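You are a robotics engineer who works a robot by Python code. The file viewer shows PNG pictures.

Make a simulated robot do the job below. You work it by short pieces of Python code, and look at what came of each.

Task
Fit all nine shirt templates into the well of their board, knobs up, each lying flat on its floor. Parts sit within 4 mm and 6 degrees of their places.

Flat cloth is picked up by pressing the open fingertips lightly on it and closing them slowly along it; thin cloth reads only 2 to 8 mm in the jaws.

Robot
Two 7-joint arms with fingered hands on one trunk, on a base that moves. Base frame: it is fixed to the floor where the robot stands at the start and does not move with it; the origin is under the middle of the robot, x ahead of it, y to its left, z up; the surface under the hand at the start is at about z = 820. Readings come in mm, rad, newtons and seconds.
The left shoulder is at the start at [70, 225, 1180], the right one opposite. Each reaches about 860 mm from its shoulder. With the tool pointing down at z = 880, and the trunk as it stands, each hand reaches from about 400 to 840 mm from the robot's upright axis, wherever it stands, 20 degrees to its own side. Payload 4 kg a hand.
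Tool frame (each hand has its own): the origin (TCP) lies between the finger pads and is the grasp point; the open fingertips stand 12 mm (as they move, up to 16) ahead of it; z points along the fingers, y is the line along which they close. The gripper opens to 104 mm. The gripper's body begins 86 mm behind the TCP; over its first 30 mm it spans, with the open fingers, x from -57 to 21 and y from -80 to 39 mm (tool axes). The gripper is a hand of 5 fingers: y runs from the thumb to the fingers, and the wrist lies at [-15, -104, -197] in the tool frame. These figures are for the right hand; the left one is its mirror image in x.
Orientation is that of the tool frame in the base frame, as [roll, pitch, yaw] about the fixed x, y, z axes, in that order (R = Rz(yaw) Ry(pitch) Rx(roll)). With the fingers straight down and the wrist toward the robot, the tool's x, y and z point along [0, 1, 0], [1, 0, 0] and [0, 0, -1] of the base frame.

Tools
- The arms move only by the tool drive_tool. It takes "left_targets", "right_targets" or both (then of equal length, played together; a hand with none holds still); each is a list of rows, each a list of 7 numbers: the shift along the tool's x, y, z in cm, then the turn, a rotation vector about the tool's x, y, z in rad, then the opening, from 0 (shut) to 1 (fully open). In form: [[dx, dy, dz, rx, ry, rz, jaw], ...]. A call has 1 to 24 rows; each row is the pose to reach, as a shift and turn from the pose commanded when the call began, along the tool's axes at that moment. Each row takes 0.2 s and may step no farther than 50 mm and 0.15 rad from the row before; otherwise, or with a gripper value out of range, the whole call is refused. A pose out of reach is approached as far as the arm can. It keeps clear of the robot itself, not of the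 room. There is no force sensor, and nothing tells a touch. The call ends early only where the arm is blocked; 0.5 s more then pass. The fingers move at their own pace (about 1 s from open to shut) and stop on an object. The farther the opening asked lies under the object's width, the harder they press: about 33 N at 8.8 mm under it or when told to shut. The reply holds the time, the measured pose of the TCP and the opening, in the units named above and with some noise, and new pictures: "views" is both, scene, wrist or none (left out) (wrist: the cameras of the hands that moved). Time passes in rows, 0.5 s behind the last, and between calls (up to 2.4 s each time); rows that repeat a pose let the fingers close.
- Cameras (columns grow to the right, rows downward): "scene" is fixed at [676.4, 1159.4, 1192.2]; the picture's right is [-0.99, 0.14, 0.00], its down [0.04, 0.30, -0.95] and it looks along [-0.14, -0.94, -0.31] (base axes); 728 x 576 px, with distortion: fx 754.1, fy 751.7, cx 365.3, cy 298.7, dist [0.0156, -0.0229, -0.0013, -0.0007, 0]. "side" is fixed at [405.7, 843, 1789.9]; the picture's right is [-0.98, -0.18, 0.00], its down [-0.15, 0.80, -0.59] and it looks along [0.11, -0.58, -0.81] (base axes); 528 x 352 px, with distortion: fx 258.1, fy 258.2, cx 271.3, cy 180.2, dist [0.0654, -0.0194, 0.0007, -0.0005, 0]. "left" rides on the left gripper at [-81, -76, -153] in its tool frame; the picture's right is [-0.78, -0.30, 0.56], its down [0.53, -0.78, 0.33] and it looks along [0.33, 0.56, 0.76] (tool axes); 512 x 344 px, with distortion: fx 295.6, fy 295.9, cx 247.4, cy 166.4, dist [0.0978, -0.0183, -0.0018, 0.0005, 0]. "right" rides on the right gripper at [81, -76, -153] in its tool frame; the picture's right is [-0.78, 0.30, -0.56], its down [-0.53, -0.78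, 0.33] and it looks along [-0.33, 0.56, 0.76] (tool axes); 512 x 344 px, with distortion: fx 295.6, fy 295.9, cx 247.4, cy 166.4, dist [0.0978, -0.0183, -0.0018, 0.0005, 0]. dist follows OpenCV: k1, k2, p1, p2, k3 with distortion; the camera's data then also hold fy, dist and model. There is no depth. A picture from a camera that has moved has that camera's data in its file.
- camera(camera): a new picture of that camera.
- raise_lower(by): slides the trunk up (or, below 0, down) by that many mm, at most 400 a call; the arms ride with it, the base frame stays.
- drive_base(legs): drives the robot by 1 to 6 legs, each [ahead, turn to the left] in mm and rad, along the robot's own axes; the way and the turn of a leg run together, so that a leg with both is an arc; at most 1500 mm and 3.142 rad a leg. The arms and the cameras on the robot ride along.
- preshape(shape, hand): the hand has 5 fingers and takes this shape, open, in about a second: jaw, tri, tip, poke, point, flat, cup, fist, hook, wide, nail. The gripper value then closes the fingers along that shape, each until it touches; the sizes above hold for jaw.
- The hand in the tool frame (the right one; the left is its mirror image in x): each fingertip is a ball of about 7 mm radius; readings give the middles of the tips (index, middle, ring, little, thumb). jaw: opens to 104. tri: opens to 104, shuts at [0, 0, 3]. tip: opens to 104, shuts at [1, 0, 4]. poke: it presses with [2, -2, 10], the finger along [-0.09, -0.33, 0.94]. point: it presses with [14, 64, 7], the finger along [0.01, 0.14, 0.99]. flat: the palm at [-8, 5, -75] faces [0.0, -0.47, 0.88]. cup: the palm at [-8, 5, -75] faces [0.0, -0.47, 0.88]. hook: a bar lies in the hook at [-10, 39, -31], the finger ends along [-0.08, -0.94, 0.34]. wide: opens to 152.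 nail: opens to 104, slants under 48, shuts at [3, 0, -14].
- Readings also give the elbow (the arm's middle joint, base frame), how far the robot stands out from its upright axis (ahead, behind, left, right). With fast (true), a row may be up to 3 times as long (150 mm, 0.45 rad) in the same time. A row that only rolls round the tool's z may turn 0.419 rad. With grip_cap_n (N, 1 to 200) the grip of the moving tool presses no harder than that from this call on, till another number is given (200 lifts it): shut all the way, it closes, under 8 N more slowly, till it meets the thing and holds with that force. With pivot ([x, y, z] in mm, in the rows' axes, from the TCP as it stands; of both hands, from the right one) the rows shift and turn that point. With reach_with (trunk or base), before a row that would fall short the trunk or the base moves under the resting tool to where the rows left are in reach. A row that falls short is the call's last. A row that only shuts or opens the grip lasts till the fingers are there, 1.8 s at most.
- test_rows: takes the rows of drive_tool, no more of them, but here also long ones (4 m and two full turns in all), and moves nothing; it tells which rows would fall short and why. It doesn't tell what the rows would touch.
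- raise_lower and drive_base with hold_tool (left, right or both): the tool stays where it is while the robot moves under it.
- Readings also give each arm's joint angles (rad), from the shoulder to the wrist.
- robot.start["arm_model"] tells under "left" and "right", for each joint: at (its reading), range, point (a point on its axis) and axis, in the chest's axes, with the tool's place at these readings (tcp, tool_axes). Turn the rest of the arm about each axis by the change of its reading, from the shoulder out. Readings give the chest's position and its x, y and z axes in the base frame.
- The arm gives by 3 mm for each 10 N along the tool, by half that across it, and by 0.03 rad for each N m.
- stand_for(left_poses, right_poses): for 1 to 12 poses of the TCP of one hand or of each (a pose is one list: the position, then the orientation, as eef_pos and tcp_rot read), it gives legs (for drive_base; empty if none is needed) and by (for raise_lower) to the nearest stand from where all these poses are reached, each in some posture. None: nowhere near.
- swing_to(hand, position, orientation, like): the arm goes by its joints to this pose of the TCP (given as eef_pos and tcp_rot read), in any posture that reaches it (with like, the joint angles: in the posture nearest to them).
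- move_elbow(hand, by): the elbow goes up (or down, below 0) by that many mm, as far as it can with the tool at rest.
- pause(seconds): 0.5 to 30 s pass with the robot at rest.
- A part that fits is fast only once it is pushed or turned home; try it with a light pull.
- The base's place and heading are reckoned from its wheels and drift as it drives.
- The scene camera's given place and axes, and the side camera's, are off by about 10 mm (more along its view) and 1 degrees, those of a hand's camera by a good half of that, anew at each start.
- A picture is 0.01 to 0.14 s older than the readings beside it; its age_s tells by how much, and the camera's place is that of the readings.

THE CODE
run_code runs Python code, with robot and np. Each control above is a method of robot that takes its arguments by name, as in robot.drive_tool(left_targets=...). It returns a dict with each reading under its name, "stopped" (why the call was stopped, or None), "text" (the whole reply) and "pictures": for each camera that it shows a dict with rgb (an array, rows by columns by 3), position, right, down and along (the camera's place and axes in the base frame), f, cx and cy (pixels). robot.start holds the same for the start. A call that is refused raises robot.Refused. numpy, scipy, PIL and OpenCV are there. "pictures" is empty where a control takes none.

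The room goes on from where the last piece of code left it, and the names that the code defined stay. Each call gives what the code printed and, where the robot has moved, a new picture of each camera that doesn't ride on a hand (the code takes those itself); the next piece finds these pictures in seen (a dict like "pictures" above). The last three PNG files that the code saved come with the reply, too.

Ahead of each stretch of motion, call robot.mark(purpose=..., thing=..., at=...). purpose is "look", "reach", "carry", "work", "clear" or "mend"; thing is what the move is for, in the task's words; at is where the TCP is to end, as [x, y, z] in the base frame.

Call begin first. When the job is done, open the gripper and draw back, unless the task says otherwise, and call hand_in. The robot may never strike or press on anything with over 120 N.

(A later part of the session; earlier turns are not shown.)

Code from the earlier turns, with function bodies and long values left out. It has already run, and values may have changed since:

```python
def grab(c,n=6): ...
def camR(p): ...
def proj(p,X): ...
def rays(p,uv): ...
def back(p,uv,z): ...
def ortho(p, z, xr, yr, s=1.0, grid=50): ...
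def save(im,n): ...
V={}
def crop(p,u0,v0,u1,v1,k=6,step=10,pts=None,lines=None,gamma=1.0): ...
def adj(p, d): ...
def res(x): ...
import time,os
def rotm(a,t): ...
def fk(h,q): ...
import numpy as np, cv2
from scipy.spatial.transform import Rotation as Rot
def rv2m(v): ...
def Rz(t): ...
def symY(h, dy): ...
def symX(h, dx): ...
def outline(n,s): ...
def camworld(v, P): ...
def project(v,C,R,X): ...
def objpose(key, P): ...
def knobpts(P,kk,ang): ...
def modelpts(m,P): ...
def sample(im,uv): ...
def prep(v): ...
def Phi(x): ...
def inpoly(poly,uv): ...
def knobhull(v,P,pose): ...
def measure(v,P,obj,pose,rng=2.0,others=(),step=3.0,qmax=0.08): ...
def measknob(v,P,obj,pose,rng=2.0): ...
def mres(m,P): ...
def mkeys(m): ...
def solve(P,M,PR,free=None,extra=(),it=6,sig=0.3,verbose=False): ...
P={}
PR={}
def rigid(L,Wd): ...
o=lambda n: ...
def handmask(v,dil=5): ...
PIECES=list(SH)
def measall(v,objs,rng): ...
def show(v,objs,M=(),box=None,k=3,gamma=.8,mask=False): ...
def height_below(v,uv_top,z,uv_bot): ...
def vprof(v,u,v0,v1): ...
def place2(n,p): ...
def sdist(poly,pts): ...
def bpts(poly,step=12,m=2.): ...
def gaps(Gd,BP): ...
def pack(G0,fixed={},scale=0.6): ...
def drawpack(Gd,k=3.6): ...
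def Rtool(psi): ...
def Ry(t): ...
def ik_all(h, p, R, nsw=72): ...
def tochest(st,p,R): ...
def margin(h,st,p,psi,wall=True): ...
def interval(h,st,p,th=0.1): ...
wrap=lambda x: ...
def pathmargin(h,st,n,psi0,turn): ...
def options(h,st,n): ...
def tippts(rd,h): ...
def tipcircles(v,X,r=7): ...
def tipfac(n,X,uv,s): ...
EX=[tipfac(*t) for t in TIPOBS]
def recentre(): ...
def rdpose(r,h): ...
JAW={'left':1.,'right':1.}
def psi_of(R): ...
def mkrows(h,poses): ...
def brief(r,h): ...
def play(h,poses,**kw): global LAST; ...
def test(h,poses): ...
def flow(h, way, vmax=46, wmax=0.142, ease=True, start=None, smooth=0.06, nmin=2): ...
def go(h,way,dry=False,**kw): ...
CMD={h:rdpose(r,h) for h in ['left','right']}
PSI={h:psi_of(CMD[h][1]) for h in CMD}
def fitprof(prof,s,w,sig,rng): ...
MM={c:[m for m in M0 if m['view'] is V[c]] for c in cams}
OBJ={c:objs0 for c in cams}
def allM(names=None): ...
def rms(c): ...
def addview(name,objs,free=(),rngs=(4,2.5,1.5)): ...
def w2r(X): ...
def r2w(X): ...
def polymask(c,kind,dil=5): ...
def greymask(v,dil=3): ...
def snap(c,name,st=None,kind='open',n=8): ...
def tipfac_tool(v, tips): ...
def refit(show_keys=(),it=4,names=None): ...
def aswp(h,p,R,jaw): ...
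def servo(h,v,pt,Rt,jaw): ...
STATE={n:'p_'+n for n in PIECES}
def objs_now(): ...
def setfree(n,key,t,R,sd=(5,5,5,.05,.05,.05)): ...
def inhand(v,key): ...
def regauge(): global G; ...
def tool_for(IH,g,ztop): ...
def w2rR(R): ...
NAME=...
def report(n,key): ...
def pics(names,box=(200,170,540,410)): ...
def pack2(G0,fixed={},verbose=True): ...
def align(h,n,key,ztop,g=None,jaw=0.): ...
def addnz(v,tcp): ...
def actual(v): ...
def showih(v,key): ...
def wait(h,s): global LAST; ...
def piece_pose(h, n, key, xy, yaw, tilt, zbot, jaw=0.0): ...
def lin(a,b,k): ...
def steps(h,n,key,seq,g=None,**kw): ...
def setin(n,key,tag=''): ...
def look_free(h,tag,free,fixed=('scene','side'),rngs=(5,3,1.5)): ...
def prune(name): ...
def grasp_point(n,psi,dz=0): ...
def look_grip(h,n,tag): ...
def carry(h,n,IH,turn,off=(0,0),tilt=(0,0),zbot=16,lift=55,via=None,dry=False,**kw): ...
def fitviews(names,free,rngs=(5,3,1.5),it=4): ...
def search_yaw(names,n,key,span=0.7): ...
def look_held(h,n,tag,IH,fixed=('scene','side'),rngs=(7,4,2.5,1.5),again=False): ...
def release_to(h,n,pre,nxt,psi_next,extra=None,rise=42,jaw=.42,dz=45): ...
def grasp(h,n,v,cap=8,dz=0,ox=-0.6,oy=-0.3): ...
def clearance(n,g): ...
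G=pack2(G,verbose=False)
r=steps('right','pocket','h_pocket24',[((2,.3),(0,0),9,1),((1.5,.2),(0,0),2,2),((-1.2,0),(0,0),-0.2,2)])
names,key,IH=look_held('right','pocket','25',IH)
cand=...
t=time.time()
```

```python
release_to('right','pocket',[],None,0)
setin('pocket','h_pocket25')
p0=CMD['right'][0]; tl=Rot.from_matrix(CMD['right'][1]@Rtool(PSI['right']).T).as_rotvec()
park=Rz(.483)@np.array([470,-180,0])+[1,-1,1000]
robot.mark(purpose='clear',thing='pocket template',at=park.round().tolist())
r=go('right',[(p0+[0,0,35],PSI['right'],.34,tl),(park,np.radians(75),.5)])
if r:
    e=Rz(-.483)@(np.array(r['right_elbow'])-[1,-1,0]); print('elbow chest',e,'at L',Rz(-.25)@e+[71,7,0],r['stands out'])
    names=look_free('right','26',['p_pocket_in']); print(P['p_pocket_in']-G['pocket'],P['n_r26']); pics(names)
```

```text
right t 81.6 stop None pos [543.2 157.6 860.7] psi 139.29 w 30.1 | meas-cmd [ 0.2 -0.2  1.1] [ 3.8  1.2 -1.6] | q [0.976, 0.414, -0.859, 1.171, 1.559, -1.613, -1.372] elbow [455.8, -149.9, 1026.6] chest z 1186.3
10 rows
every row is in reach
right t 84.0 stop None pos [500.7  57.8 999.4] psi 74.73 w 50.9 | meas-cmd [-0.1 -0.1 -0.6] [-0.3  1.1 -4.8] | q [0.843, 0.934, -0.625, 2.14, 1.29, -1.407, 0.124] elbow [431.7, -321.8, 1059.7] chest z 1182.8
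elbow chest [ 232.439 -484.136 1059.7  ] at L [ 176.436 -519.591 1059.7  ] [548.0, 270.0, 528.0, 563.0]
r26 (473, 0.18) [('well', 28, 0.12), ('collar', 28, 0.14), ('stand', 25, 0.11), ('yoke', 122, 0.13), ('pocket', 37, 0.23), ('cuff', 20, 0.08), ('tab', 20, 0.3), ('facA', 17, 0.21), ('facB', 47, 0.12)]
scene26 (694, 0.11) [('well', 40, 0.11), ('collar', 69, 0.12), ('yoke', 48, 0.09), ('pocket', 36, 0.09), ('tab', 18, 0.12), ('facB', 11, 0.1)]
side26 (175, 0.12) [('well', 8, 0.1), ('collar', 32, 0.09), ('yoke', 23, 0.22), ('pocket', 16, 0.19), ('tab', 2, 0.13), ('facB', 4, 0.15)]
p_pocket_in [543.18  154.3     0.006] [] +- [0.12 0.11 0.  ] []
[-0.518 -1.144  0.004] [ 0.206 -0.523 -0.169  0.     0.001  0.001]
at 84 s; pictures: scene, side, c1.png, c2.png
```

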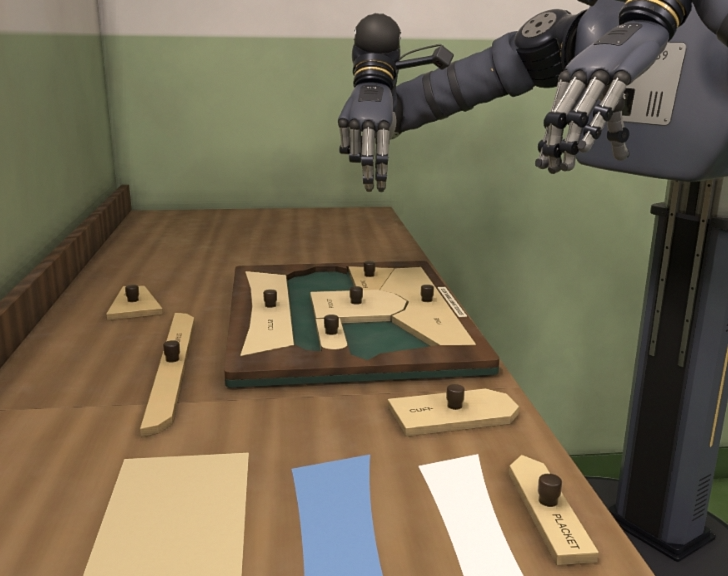

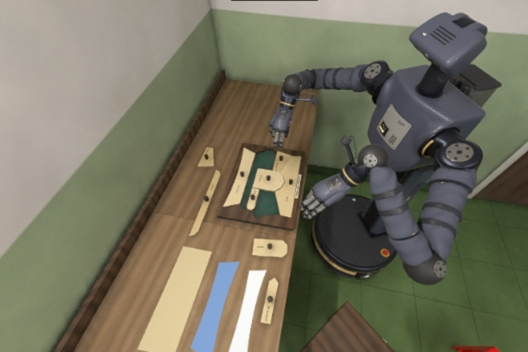

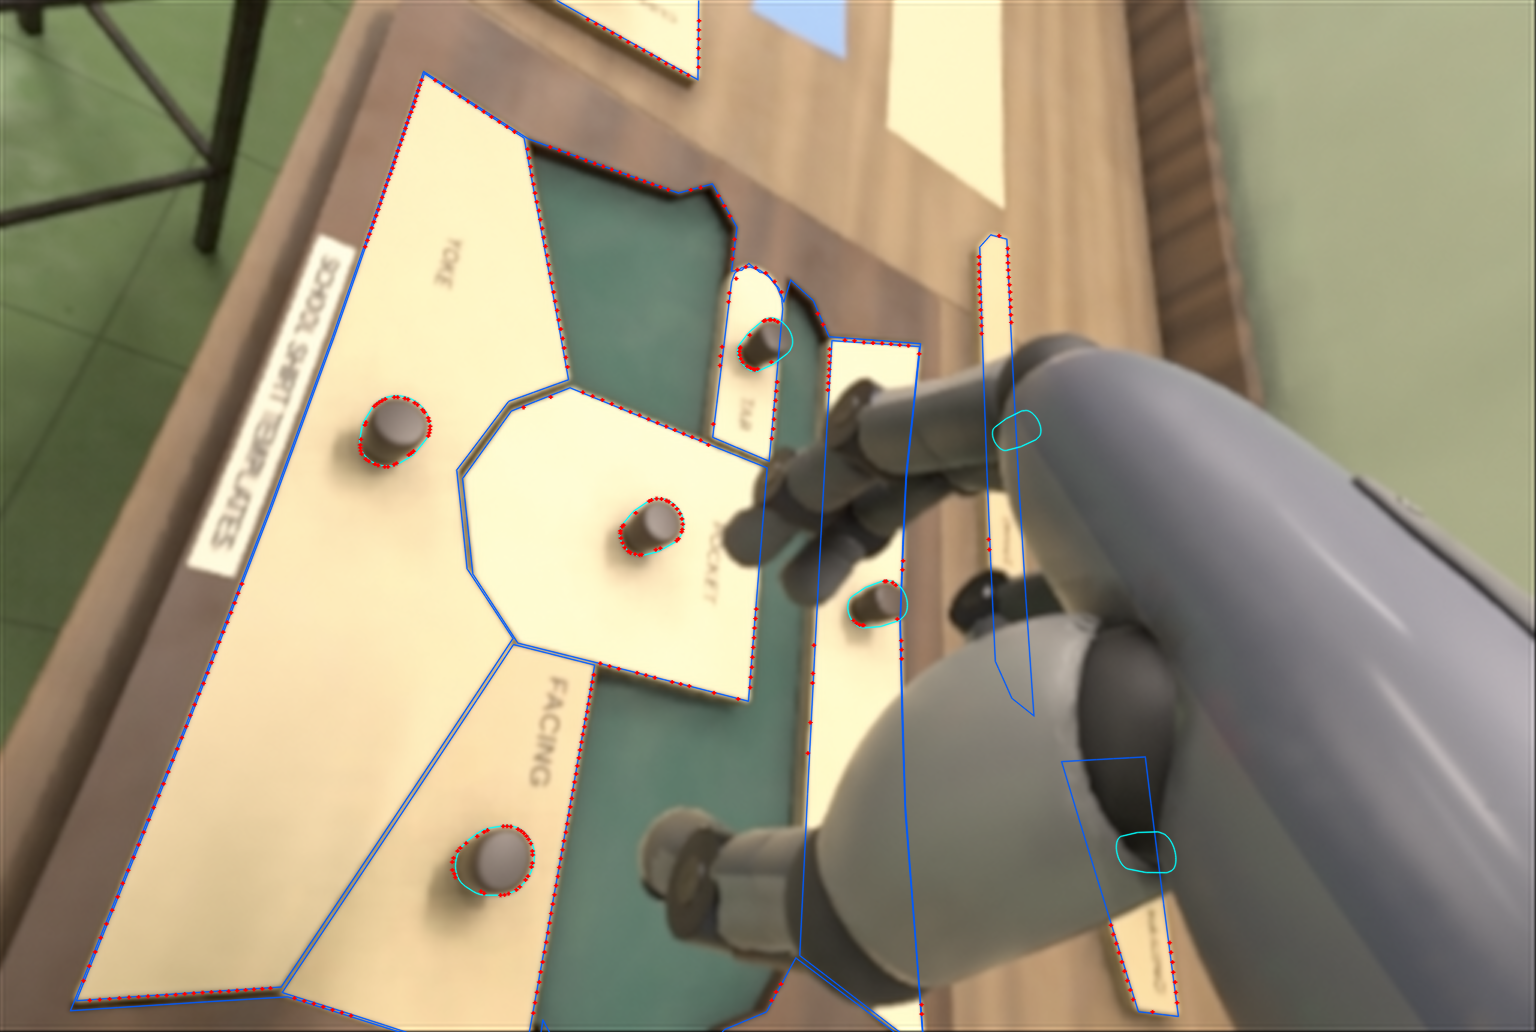

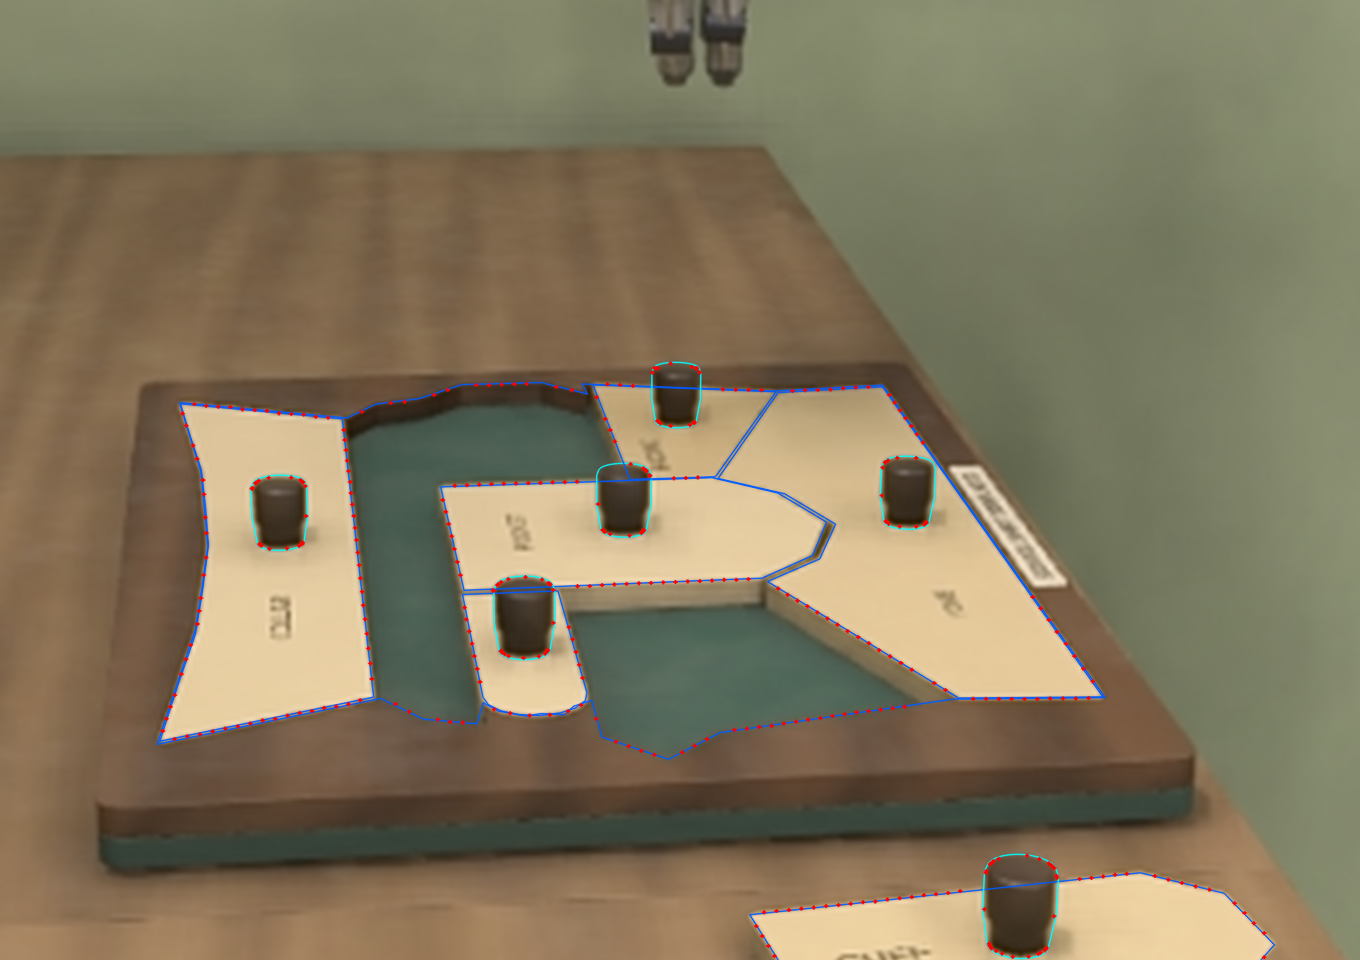

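```python
prune('scene26'); prune('side26')
robot.mark(purpose='reach',thing='stand template',at=[783,304,848])
r=robot.move_elbow(hand='right',by=-105); LAST=r; brief(r,'right')
e=Rz(-.483)@(np.array(r['right_elbow'])-[1,-1,0]); eL=Rz(-.25)@e+[71,7,0]; print('elbow chest',e,'at L',eL,r['stands out'])
assert eL[1]>-470
r=robot.drive_base(legs=[[73,-0.73]]); print(r['text'])
r=robot.preshape(shape='tri',hand='left'); LAST=r
CMD={h:rdpose(r,h) for h in ['left','right']}; PSI={h:psi_of(CMD[h][1]) for h in CMD}; JAW['left']=1.
print(r['left_fingertips'],CMD['left'][0],PSI)
ST='stL'; P[ST]=P['stR'].copy(); PR[ST]=(np.zeros(6),[8,8,.4,.001,.001,.015])
v=snap('left','l27',ST,'auto'); v['mask']=handmask(v,7); snap('right','r27',ST,'open')
save(np.vstack([show(V[c],objs_now(),k=2.2) for c in['l27','r27']]),'c1.png')
```

```text
right t 85.3 stop None pos [500.6  58.  999.4] psi 74.9 w 51.0 | meas-cmd [-0.2  0.1 -0.6] [ 3.1  5.4 -1.8] | q [0.599, 0.503, -0.169, 2.138, 1.035, -1.855, -0.077] elbow [398.8, -222.1, 955.9] chest z 1186.4
elbow chest [ 249.607 -380.561  955.9  ] at L [ 218.695 -423.484  955.9  ] [548.0, 270.0, 529.0, 454.0]
time_s: 87.9
left_eef_pos: [575.2, 77.6, 1080.5]
left_tcp_rot: [3.141, 0.001, 1.315]
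left_gripper_width: 103.8
left_shape: jaw
left_fingertips: [[-6.5, 58.6, 3.5], [11.1, 58.7, 3.4], [27.8, 59.2, -0.2], [43.4, 56.4, -18.8], [-0.1, -59.5, 1.9]]
left_joint angles: [1.129, 0.792, -0.691, 2.255, 0.993, -1.937, 1.023]
left_elbow: [470.5, 370.6, 1095.4]
right_eef_pos: [478.7, -285.4, 1000.1]
right_tcp_rot: [-3.14, -0.004, 2.14]
right_gripper_width: 51.0
right_shape: tri
right_fingertips: [[9.6, 33.1, 4.2], [-7.8, 32.4, 4.3], [-25.0, -6.3, -56.3], [-35.9, -8.0, -61.5], [-0.2, -34.6, 3.2]]
right_joint angles: [0.6, 0.506, -0.175, 2.14, 1.037, -1.855, -0.073]
right_elbow: [213.1, -424.4, 958.3]
trunk travel left (down, up): [-680.0, 260.0]
robot x, y, heading: [72.0, 5.7, -0.255]
stands out: [548.0, 270.0, 528.0, 455.0]
chest position: [71.2, 8.3, 1185.2]
chest axes: [[0.9676, -0.2524, -0.0006], [0.2524, 0.9676, 0.0002], [0.0006, -0.0003, 1.0]]
[[-9.9, 57.8, 3.2], [8.4, 58.8, 4.2], [25.6, -6.5, -53.1], [36.2, -8.6, -55.7], [-0.1, -59.5, 1.9]] [ 574.8   78.  1080.8] {'left': np.float64(-0.25579573414133633), 'right': np.float64(0.5692100438078607)}
at 89 s; pictures: scene, side, c1.png
```

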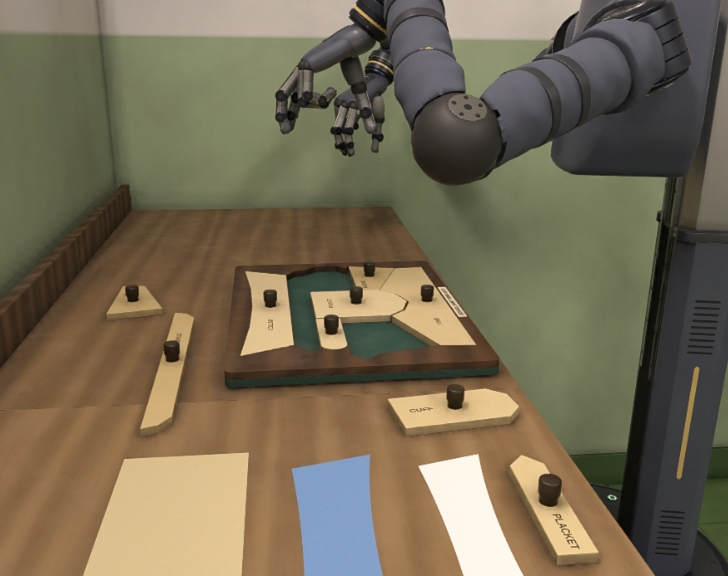

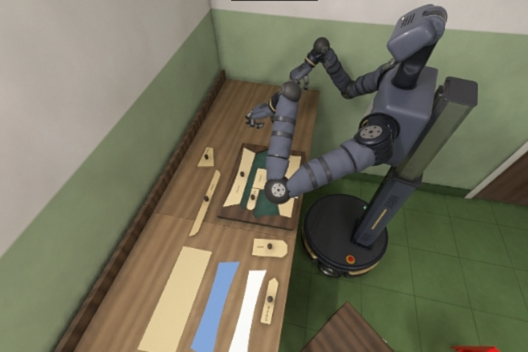

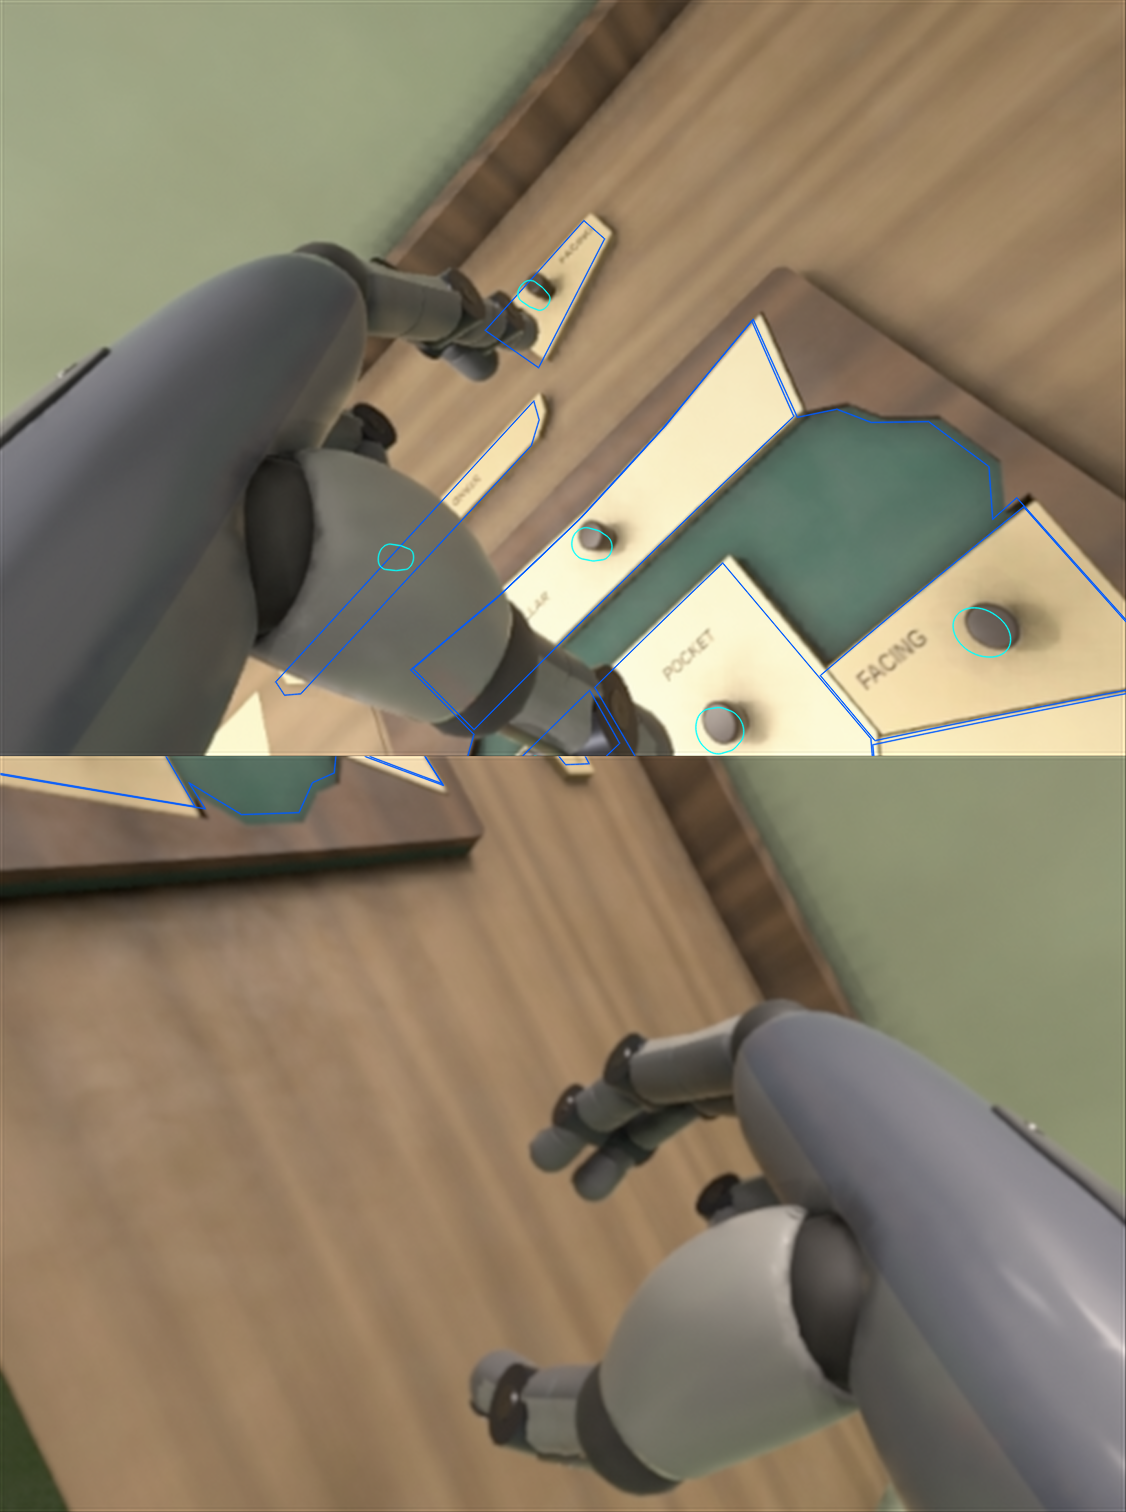

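```python
P['stL'][:]=0
fitviews(['l27','r27'],['stL'],(7,4,2,1.5))
for c in ['r24','r25','scene24','side24','scene25','side25']: MM.pop(c,None)
def remeasure_well(c,rng):
    m=measure(V[c],P,'well','p_well',rng,others=OBJ[c],qmax=.1)
    MM[c]=[x for x in MM[c] if x['obj']!='well']+([m] if m else [])
for rng in (4,2):
    for c in ['r4','r6','r16','r17','left0','left1','right1','scene0']: remeasure_well(c,rng)
    sd=refit(it=3)
for k in ['H','m_left','stL','n_l27','p_stand','s_stand','p_well']: print(k,P[k],sd[k].round(2))
print(place2('well',P['p_well']).round(1).tolist())
print(np.bincount(np.concatenate([m['e'] for m in allM() if m['obj']=='well'])))
G=pack2(G)
for n in PIECES:
    if '_in' in STATE[n]: print(n,P[STATE[n]]-G[n])
save(np.hstack([show(V['r17'],OBJ['r17'],MM['r17'],(130,115,250,235),k=6.5),show(V['l27'],OBJ['l27'],MM['l27'],(335,135,475,255),k=6.5)]),'c1.png')
```

```text
l27 (360, 0.16) [('well', 29, 0.22), ('collar', 99, 0.26), ('stand', 38, 0.08), ('pocket', 29, 0.86), ('facA', 33, 0.19), ('facB', 53, 0.11)]
r27 (69, 0.16) [('well', 18, 0.16), ('collar', 15, 0.26), ('facA', 1, 0.13), ('facB', 35, 0.09)]
stL [-0.845  3.216 -0.153] [-0.5  0.1  4.1] +- [0.76 0.73 0.35] [0.9 0.9 1.6]
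H [821.139   9.18  833.152 842.372] [0.4  0.08 0.39 0.39]
m_left [-0.437 -1.525  5.299  0.001  0.     0.012] [0.45 0.46 0.63 0.   0.   0.  ]
stL [-1.042  3.001 -0.069 -0.     0.     0.006] [0.91 0.95 0.36 0.   0.   0.  ]
n_l27 [-0.06  -0.314 -0.093 -0.001 -0.     0.   ] [0.74 0.74 0.54 0.   0.   0.  ]
p_stand [783.028 304.179   3.143] [0.6  0.73 0.  ]
s_stand [ 14.258 145.612   2.701 162.926 -13.656 168.704   0.285] [0.12 1.06 0.94 1.11 0.11 0.89 0.27]
p_well [557.064 155.414   0.002] [0.63 0.81 0.  ]
[[701.5, -18.9], [697.3, 22.7], [692.2, 72.9], [690.9, 109.5], [689.2, 156.6], [690.8, 197.0], [692.6, 236.6], [697.8, 284.9], [702.7, 330.2], [636.0, 302.2], [624.1, 319.9], [608.3, 325.3], [605.1, 309.5], [601.2, 316.1], [592.5, 321.1], [588.6, 319.8], [583.0, 321.1], [577.9, 316.0], [572.2, 309.6], [572.4, 339.6], [555.0, 358.2], [537.0, 340.1], [462.0, 322.3], [415.3, 326.4], [414.7, -14.5], [461.9, -10.8], [538.2, -28.9], [537.0, -14.7], [554.7, -32.8], [587.1, -33.0], [605.9, -14.8], [623.4, -9.0], [635.6, 8.9]]
[ 27  39  20  22  18  20  25  18  50  64  35   5  16  12   4   6   2   4  55  64  19 101  23 135  18  80   2  28  45  31  15  19  49]
gaps [1.53  2.045]
collar [662.7381, 155.3053, -0.0029] {'well': (1.4, 1.5), 'stand': (2.0, 2.1)}
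stand [620.274, 155.1377, -0.0025] {'well': (-0.2, 1.6), 'collar': (2.0, 2.1), 'pocket': (2.0, 2.2), 'cuff': (1.9, 2.0), 'tab': (2.0, 2.0)}
yoke [442.3884, 155.9268, -0.0017] {'well': (1.3, 1.6), 'pocket': (1.9, 2.2), 'facA': (1.9, 2.0), 'facB': (2.0, 2.0)}
pocket [543.6111, 155.4702, 0.0009] {'stand': (2.0, 2.2), 'yoke': (1.9, 2.2), 'cuff': (2.0, 2.0), 'placket': (1.9, 1.9), 'tab': (2.1, 2.1), 'facA': (1.7, 1.8), 'facB': (2.1, 2.1)}
cuff [571.2973, 34.6501, -0.0013] {'well': (1.3, 1.5), 'stand': (1.9, 2.0), 'pocket': (2.0, 2.0), 'facB': (2.0, 2.0)}
placket [554.7572, 280.5032, -0.0002] {'well': (1.3, 1.4), 'pocket': (1.9, 1.9), 'tab': (2.0, 2.0), 'facA': (1.9, 2.0)}
tab [588.8049, 265.4803, -0.0021] {'well': (1.0, 1.5), 'stand': (2.0, 2.0), 'pocket': (2.1, 2.1), 'placket': (2.0, 2.0)}
facA [510.014, 283.1843, 0.0048] {'well': (1.2, 1.4), 'yoke': (2.0, 2.0), 'pocket': (1.7, 1.8), 'placket': (1.9, 2.0)}
facB [509.1573, 27.7233, -0.0046] {'well': (1.5, 1.5), 'yoke': (2.0, 2.0), 'pocket': (2.1, 2.1), 'cuff': (2.0, 2.0)}
collar [ 1.226 -0.069  0.001]
yoke [-0.981  0.73  -0.001]
pocket [-0.314 -0.932  0.007]
tab [ 0.003  1.546 -0.002]
facB [-2.356 -0.575 -0.002]
at 89 s; pictures: c1.png
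```

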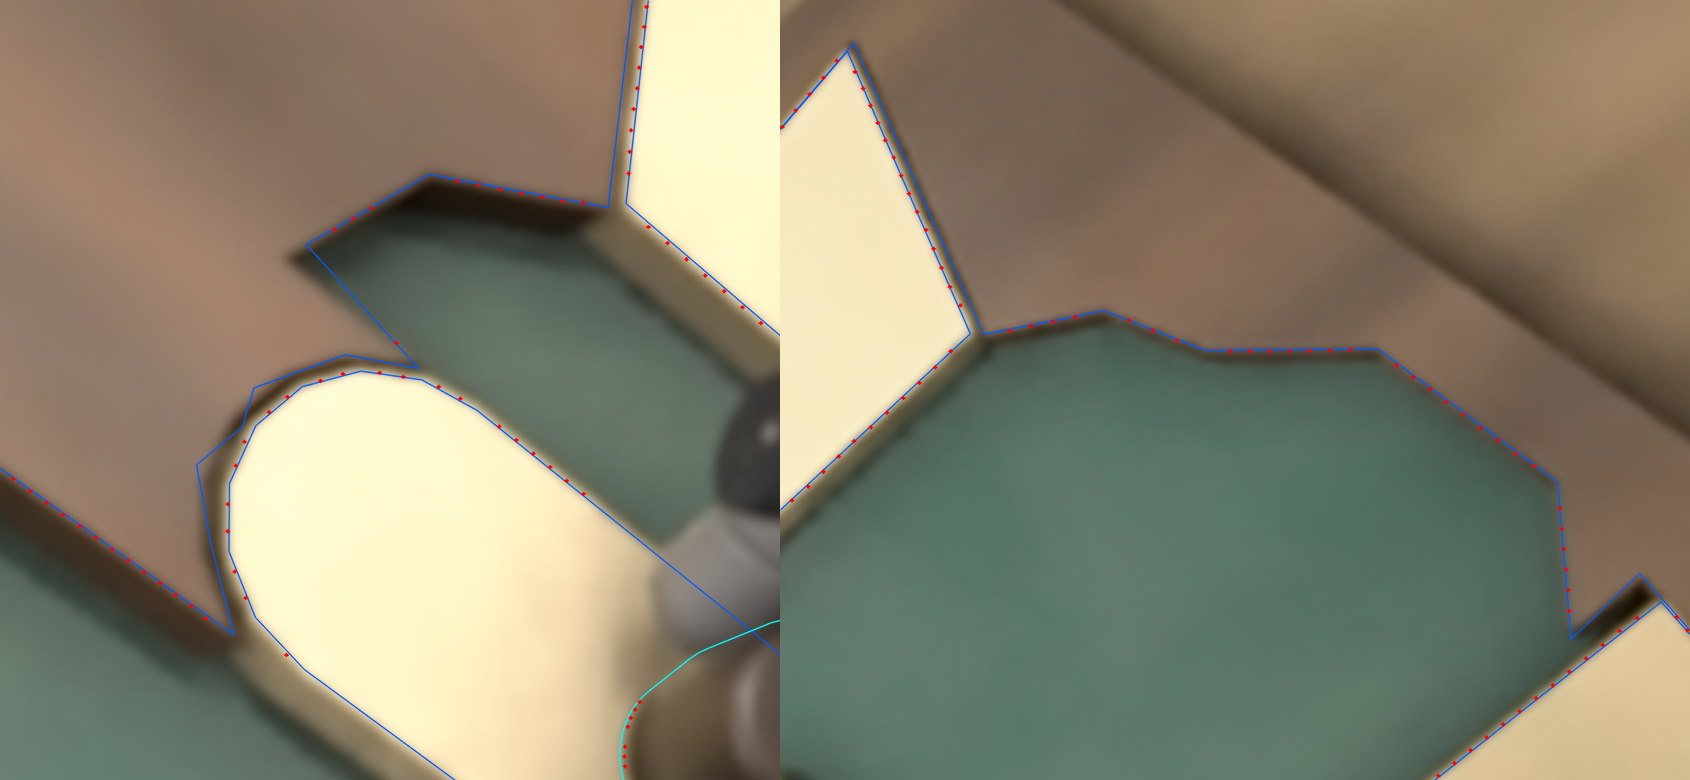

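```python
def backv(v,uv,z):
    C,R=camworld(v,P); q=dict(v); q['position']=C; q['right'],q['down'],q['along']=R; return back(q,uv,z)
L3=backv(V['r17'],[(174.2,154.7),(187,166.3)],P['H'][3])[:,:2]; print(L3)
def vertfac(v,i,uv):
    def f(P):
        t,R=objpose('p_well',P); X=R@np.r_[P['s_well'][2*i:2*i+2],0]+t; return (project(v,*camworld(v,P),X[None])[0]-uv)/.25
    return (f,['s_well','p_well','H','m_'+v['cam'],v['nz'],v['st']])
EX.append(vertfac(V['r17'],11,np.array([174.2,154.7])))
for m in allM():
    if m['obj']=='well' and m['kind']=='edge':
        k=m['e']!=11
        for q in ['e','t','uv','n','q','w']: m[q]=m[q][k]
refit(it=3); print(place2('well',P['p_well'])[9:14].round(1).tolist()); G=pack2(G,verbose=False); print(G['stand'],clearance('stand',G['stand']))
psi=np.radians(84); g=grasp_point('stand',psi)
robot.mark(purpose='reach',thing=NAME['stand'],at=g.round().tolist())
r=go('left',[(g+[0,0,45],psi,.42)])
if r:
    print(r['left_fingertips']); names=look_free('left','28',[]); print(P['n_l28']); save(show(V['l28'],objs_now(),MM['l28'],k=3,mask=True),'c1.png')
```

```text
[[605.726 325.906]
 [604.85  315.252]]
[[636.0, 302.2], [624.0, 320.0], [605.8, 326.0], [605.0, 309.6], [601.2, 316.1]]
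[620.247 155.15   -0.002] {'well': 1.26, 'collar': 3.27, 'pocket': 1.95, 'tab': 1.9}
14 rows
every row is in reach
left t 92.1 stop None pos [785.7 299.6 892.9] psi 83.78 w 44.0 | meas-cmd [ 0.8 -0.2 -0.8] [-1.8 -1.8 -3.9] | q [1.124, 0.686, -1.004, 1.063, 0.529, -1.862, 1.876] elbow [480.0, 337.1, 1081.0] chest z 1185.3
[[-8.5, 27.9, 4.4], [8.8, 28.2, 4.6], [24.6, -7.3, -55.0], [36.3, -7.5, -61.4], [0.5, -29.8, 2.1]]
l28 (243, 0.1) [('well', 9, 0.17), ('collar', 7, 0.11), ('stand', 197, 0.09)]
scene28 (674, 0.11) [('well', 41, 0.1), ('collar', 69, 0.12), ('yoke', 48, 0.14), ('pocket', 36, 0.12), ('tab', 18, 0.12), ('facB', 11, 0.08)]
side28 (119, 0.11) [('well', 8, 0.08), ('collar', 19, 0.11), ('yoke', 16, 0.37), ('tab', 2, 0.13), ('facB', 4, 0.13)]
[-1.565  3.404  0.607 -0.002  0.001  0.002]
at 92 s; pictures: scene, side, c1.png
```

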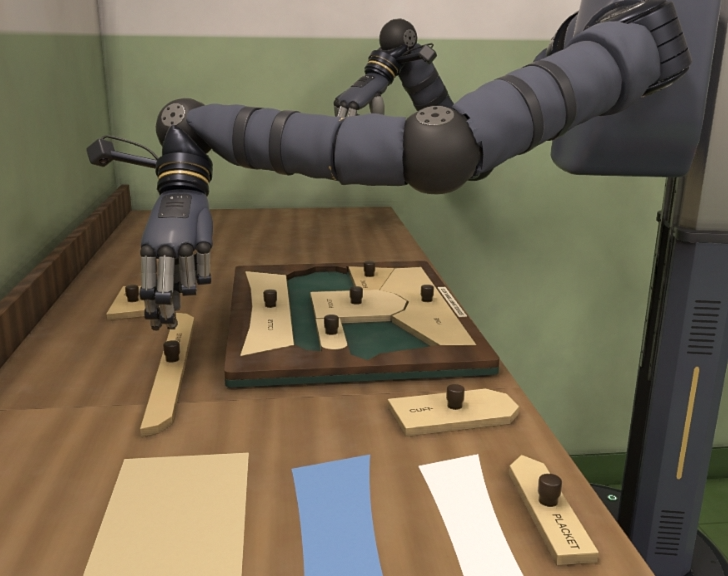

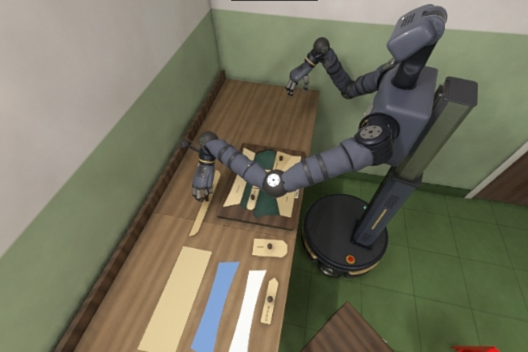

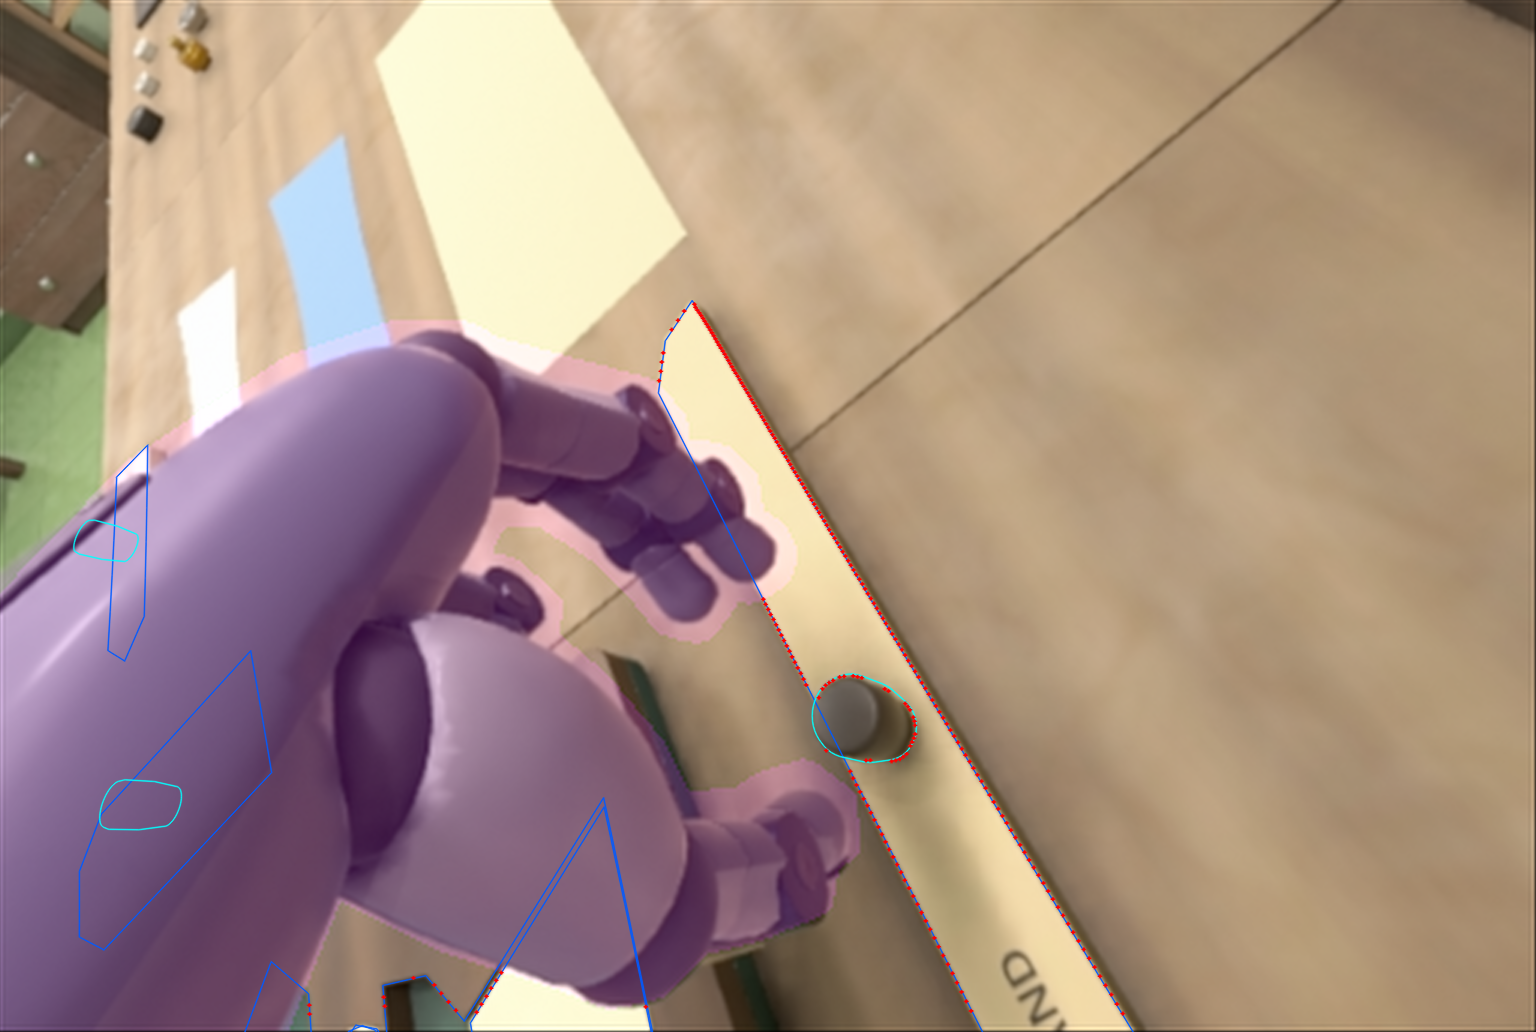

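```python
prune('scene28'); MM.pop('side28')
tp=V['l28']['rd']['left_fingertips']
EX.append(tipfac_tool(V['l28'],[(tp[0],(745/3,555/3)),(tp[1],(687/3,596/3)),(tp[4],(802/3,815/3))]))
sd=refit(['m_left','m_right','stL','n_l28','n_l27','p_stand','s_stand'],it=3); print(EX[-1][0](P))
print(V['l28']['rd']['left_eef_pos'],w2r(actual(V['l28'])[0]),CMD['left'][0])
r=grasp('left','stand',V['l28'],ox=0.0,oy=0.0)
IH=look_grip('left','stand','29')
```

```text
m_left [-0.67  -1.271  4.895  0.001  0.001  0.013] +- [0.35 0.36 0.53 0.   0.   0.  ]
m_right [-2.065 -2.341  5.346 -0.     0.002 -0.013] +- [0.24 0.26 0.38 0.   0.   0.  ]
stL [-1.663  4.005 -0.055 -0.     0.     0.008] +- [0.71 0.84 0.35 0.   0.   0.  ]
n_l28 [-0.526  1.776  0.378 -0.001  0.     0.   ] +- [0.7  0.66 0.51 0.   0.   0.  ]
n_l27 [ 0.577 -1.49  -0.335 -0.002 -0.001 -0.001] +- [0.64 0.63 0.49 0.   0.   0.  ]
p_stand [782.926 303.805   3.143] +- [0.57 0.71 0.  ]
s_stand [ 14.171 145.758   2.512 163.061 -13.751 168.75    0.102] +- [0.09 0.81 0.76 0.86 0.09 0.68 0.25]
[ 0.727 -1.     0.623 -1.739 -0.964  4.167]
[785.7, 299.6, 892.9] [785.187 299.745 892.078] [784.905 299.832 893.728]
shift [  0.7  -1.9 -43.6]
every row is in reach
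left t 94.6 stop None pos [785.9 296.8 847.2] psi 83.78 w 12.6 | meas-cmd [ 0.3 -1.1 -2.9] [-3.3 -4.7 -3.9] | q [1.079, 0.653, -1.042, 0.993, 0.531, -1.766, 1.916] elbow [477.8, 329.4, 1067.0] chest z 1186.1
[[-9.1, 11.3, 4.1], [7.7, 12.6, 4.3], [24.9, -6.7, -58.6], [35.9, -8.5, -65.3], [-0.1, -13.5, 2.7]]
l29 (187, 0.06) [('collar', 12, 0.05), ('stand', 159, 0.1), ('placket', 2, 0.23)]
h_stand29 [783.591 302.237 831.692] [   -4.    -12.5 -3146.3] +- [0.57 0.52 0.75] [3.  6.2 2.1]
moved [ 0.665 -1.568] z 1.2902472880941271 yaw -0.005896132340554416
l29 in hand [-0.13 -1.28 16.51] tilt [-9.8  3.1] yaw 1665.1 | tool-cmd [ 0.89 -0.37 -1.85] [-2.3 -3.9 -2.6]
at 95 s; pictures: scene, side, c1.png
```

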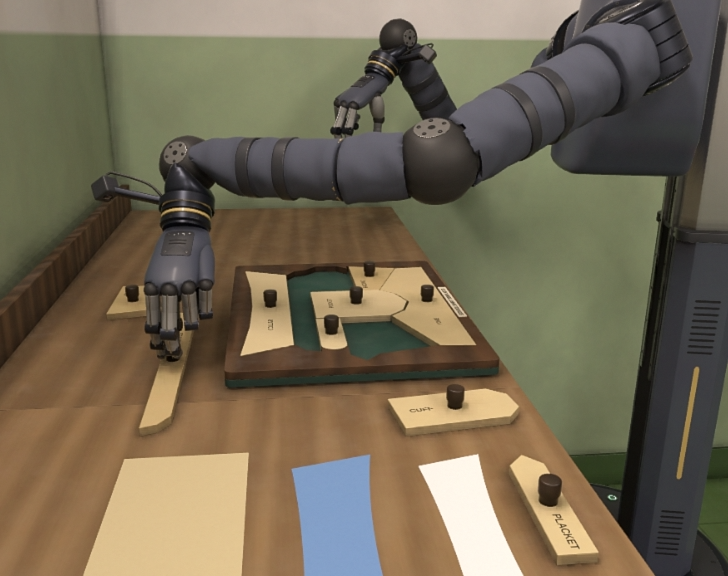

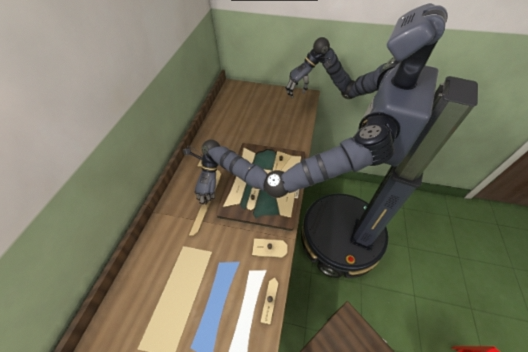

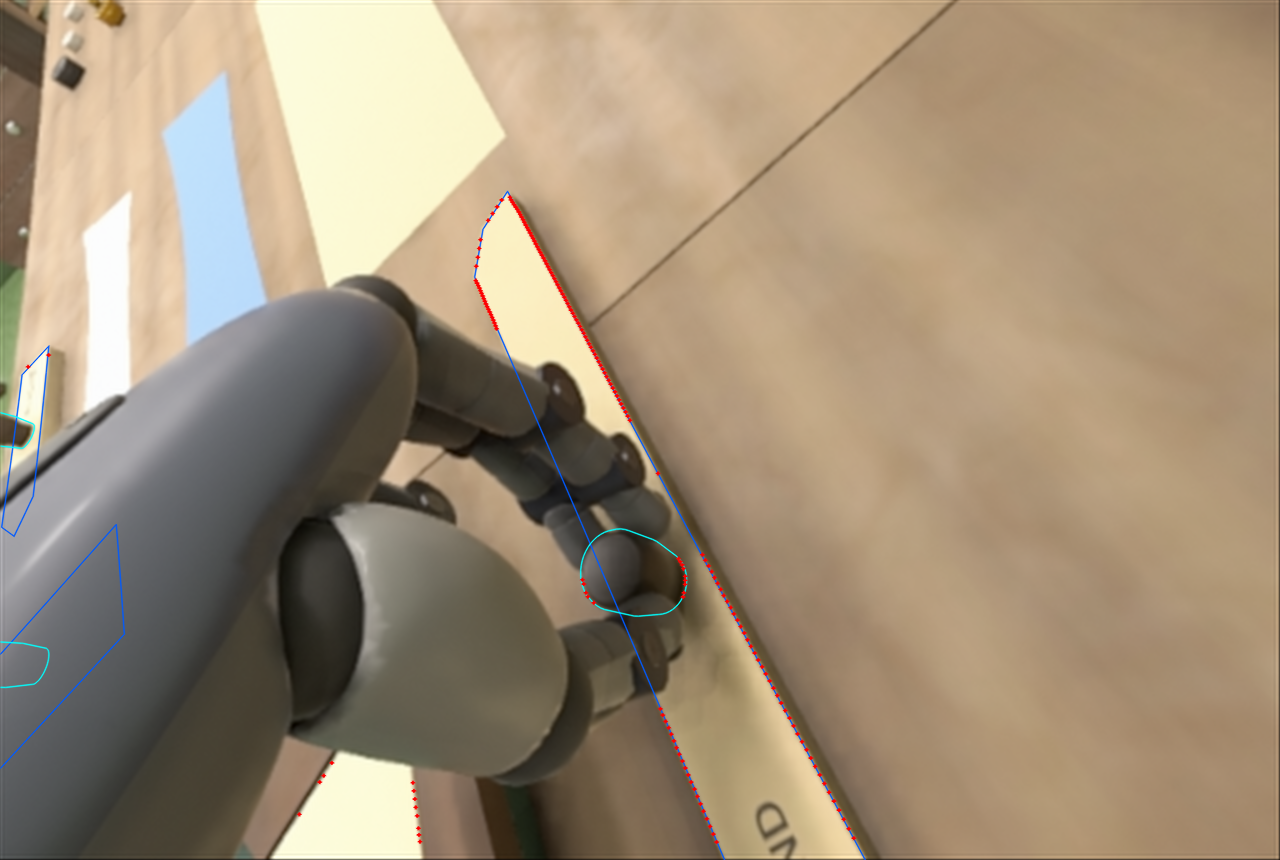

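```python
for off in [(0,0,0),(.6,-3,0),(.6,-3,.01),(.6,-3,-.01),(.3,.3,0)]: print(off,clearance('stand',G['stand']+off))
r=carry('left','stand',IH,np.radians(-180),off=(.6,-3),tilt=(-.020,0),zbot=17,lift=62)
if r:
    print(r['left_fingertips']); names,key,IH=look_held('left','stand','30',IH)
```

```text
(0, 0, 0) {'well': 1.16, 'collar': 3.34, 'pocket': 1.93, 'tab': 1.78}
(0.6, -3, 0) {'well': -1.78, 'collar': 2.73, 'pocket': 2.54, 'tab': 2.39}
(0.6, -3, 0.01) {'well': -2.44, 'collar': 1.32, 'pocket': 2.95, 'tab': 0.87}
(0.6, -3, -0.01) {'well': -1.09, 'collar': 1.31, 'pocket': 2.01, 'tab': 3.19}
(0.3, 0.3, 0) {'well': 0.99, 'collar': 3.04, 'pocket': 2.23, 'tab': 2.08}
27 rows
every row is in reach
left t 100.7 stop None pos [622.5 146.3 876.5] psi -95.8 w 11.7 | meas-cmd [ 0.2 -0.3  0.5] [3.4 0.4 3.7] | q [0.922, 1.08, -1.044, 1.632, 1.848, -1.154, -1.077] elbow [403.8, 445.6, 1087.7] chest z 1184.3
[[-9.1, 11.3, 4.1], [7.9, 12.2, 4.3], [25.2, -3.0, -65.7], [37.0, -4.7, -71.3], [-0.4, -15.0, 2.9]]
yaw search 0.032
l30 (472, 0.24) [('well', 21, 0.17), ('collar', 8, 0.15), ('stand', 131, 0.16), ('pocket', 164, 0.37), ('tab', 49, 0.22), ('facA', 7, 0.28), ('facB', 45, 0.11)]
scene30 (592, 0.13) [('well', 33, 0.12), ('collar', 54, 0.14), ('stand', 29, 0.36), ('yoke', 48, 0.09), ('pocket', 29, 0.16), ('tab', 10, 0.09), ('facB', 11, 0.07)]
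side30 (94, 0.12) [('well', 5, 0.1), ('collar', 11, 0.15), ('stand', 5, 0.28), ('yoke', 11, 0.44), ('pocket', 3, 0.15), ('facB', 4, 0.14)]
h_stand30 [621.324 149.23  857.109] [-12.6  -8.1  25.6] +- [0.08 0.28 0.18] [1.  7.6 0.7]
off target [ 1.08 -5.92] yaw mrad 27.8 bottom over floor 12.44 16.81
l30 in hand [ 0.15 -1.13 18.09] tilt [-1.5  8.1] yaw 1691.2 | tool-cmd [ 0.19 -2.76 -0.72] [3.2 0.6 1.6]
at 101 s; pictures: scene, side, c1.png, c2.png
```

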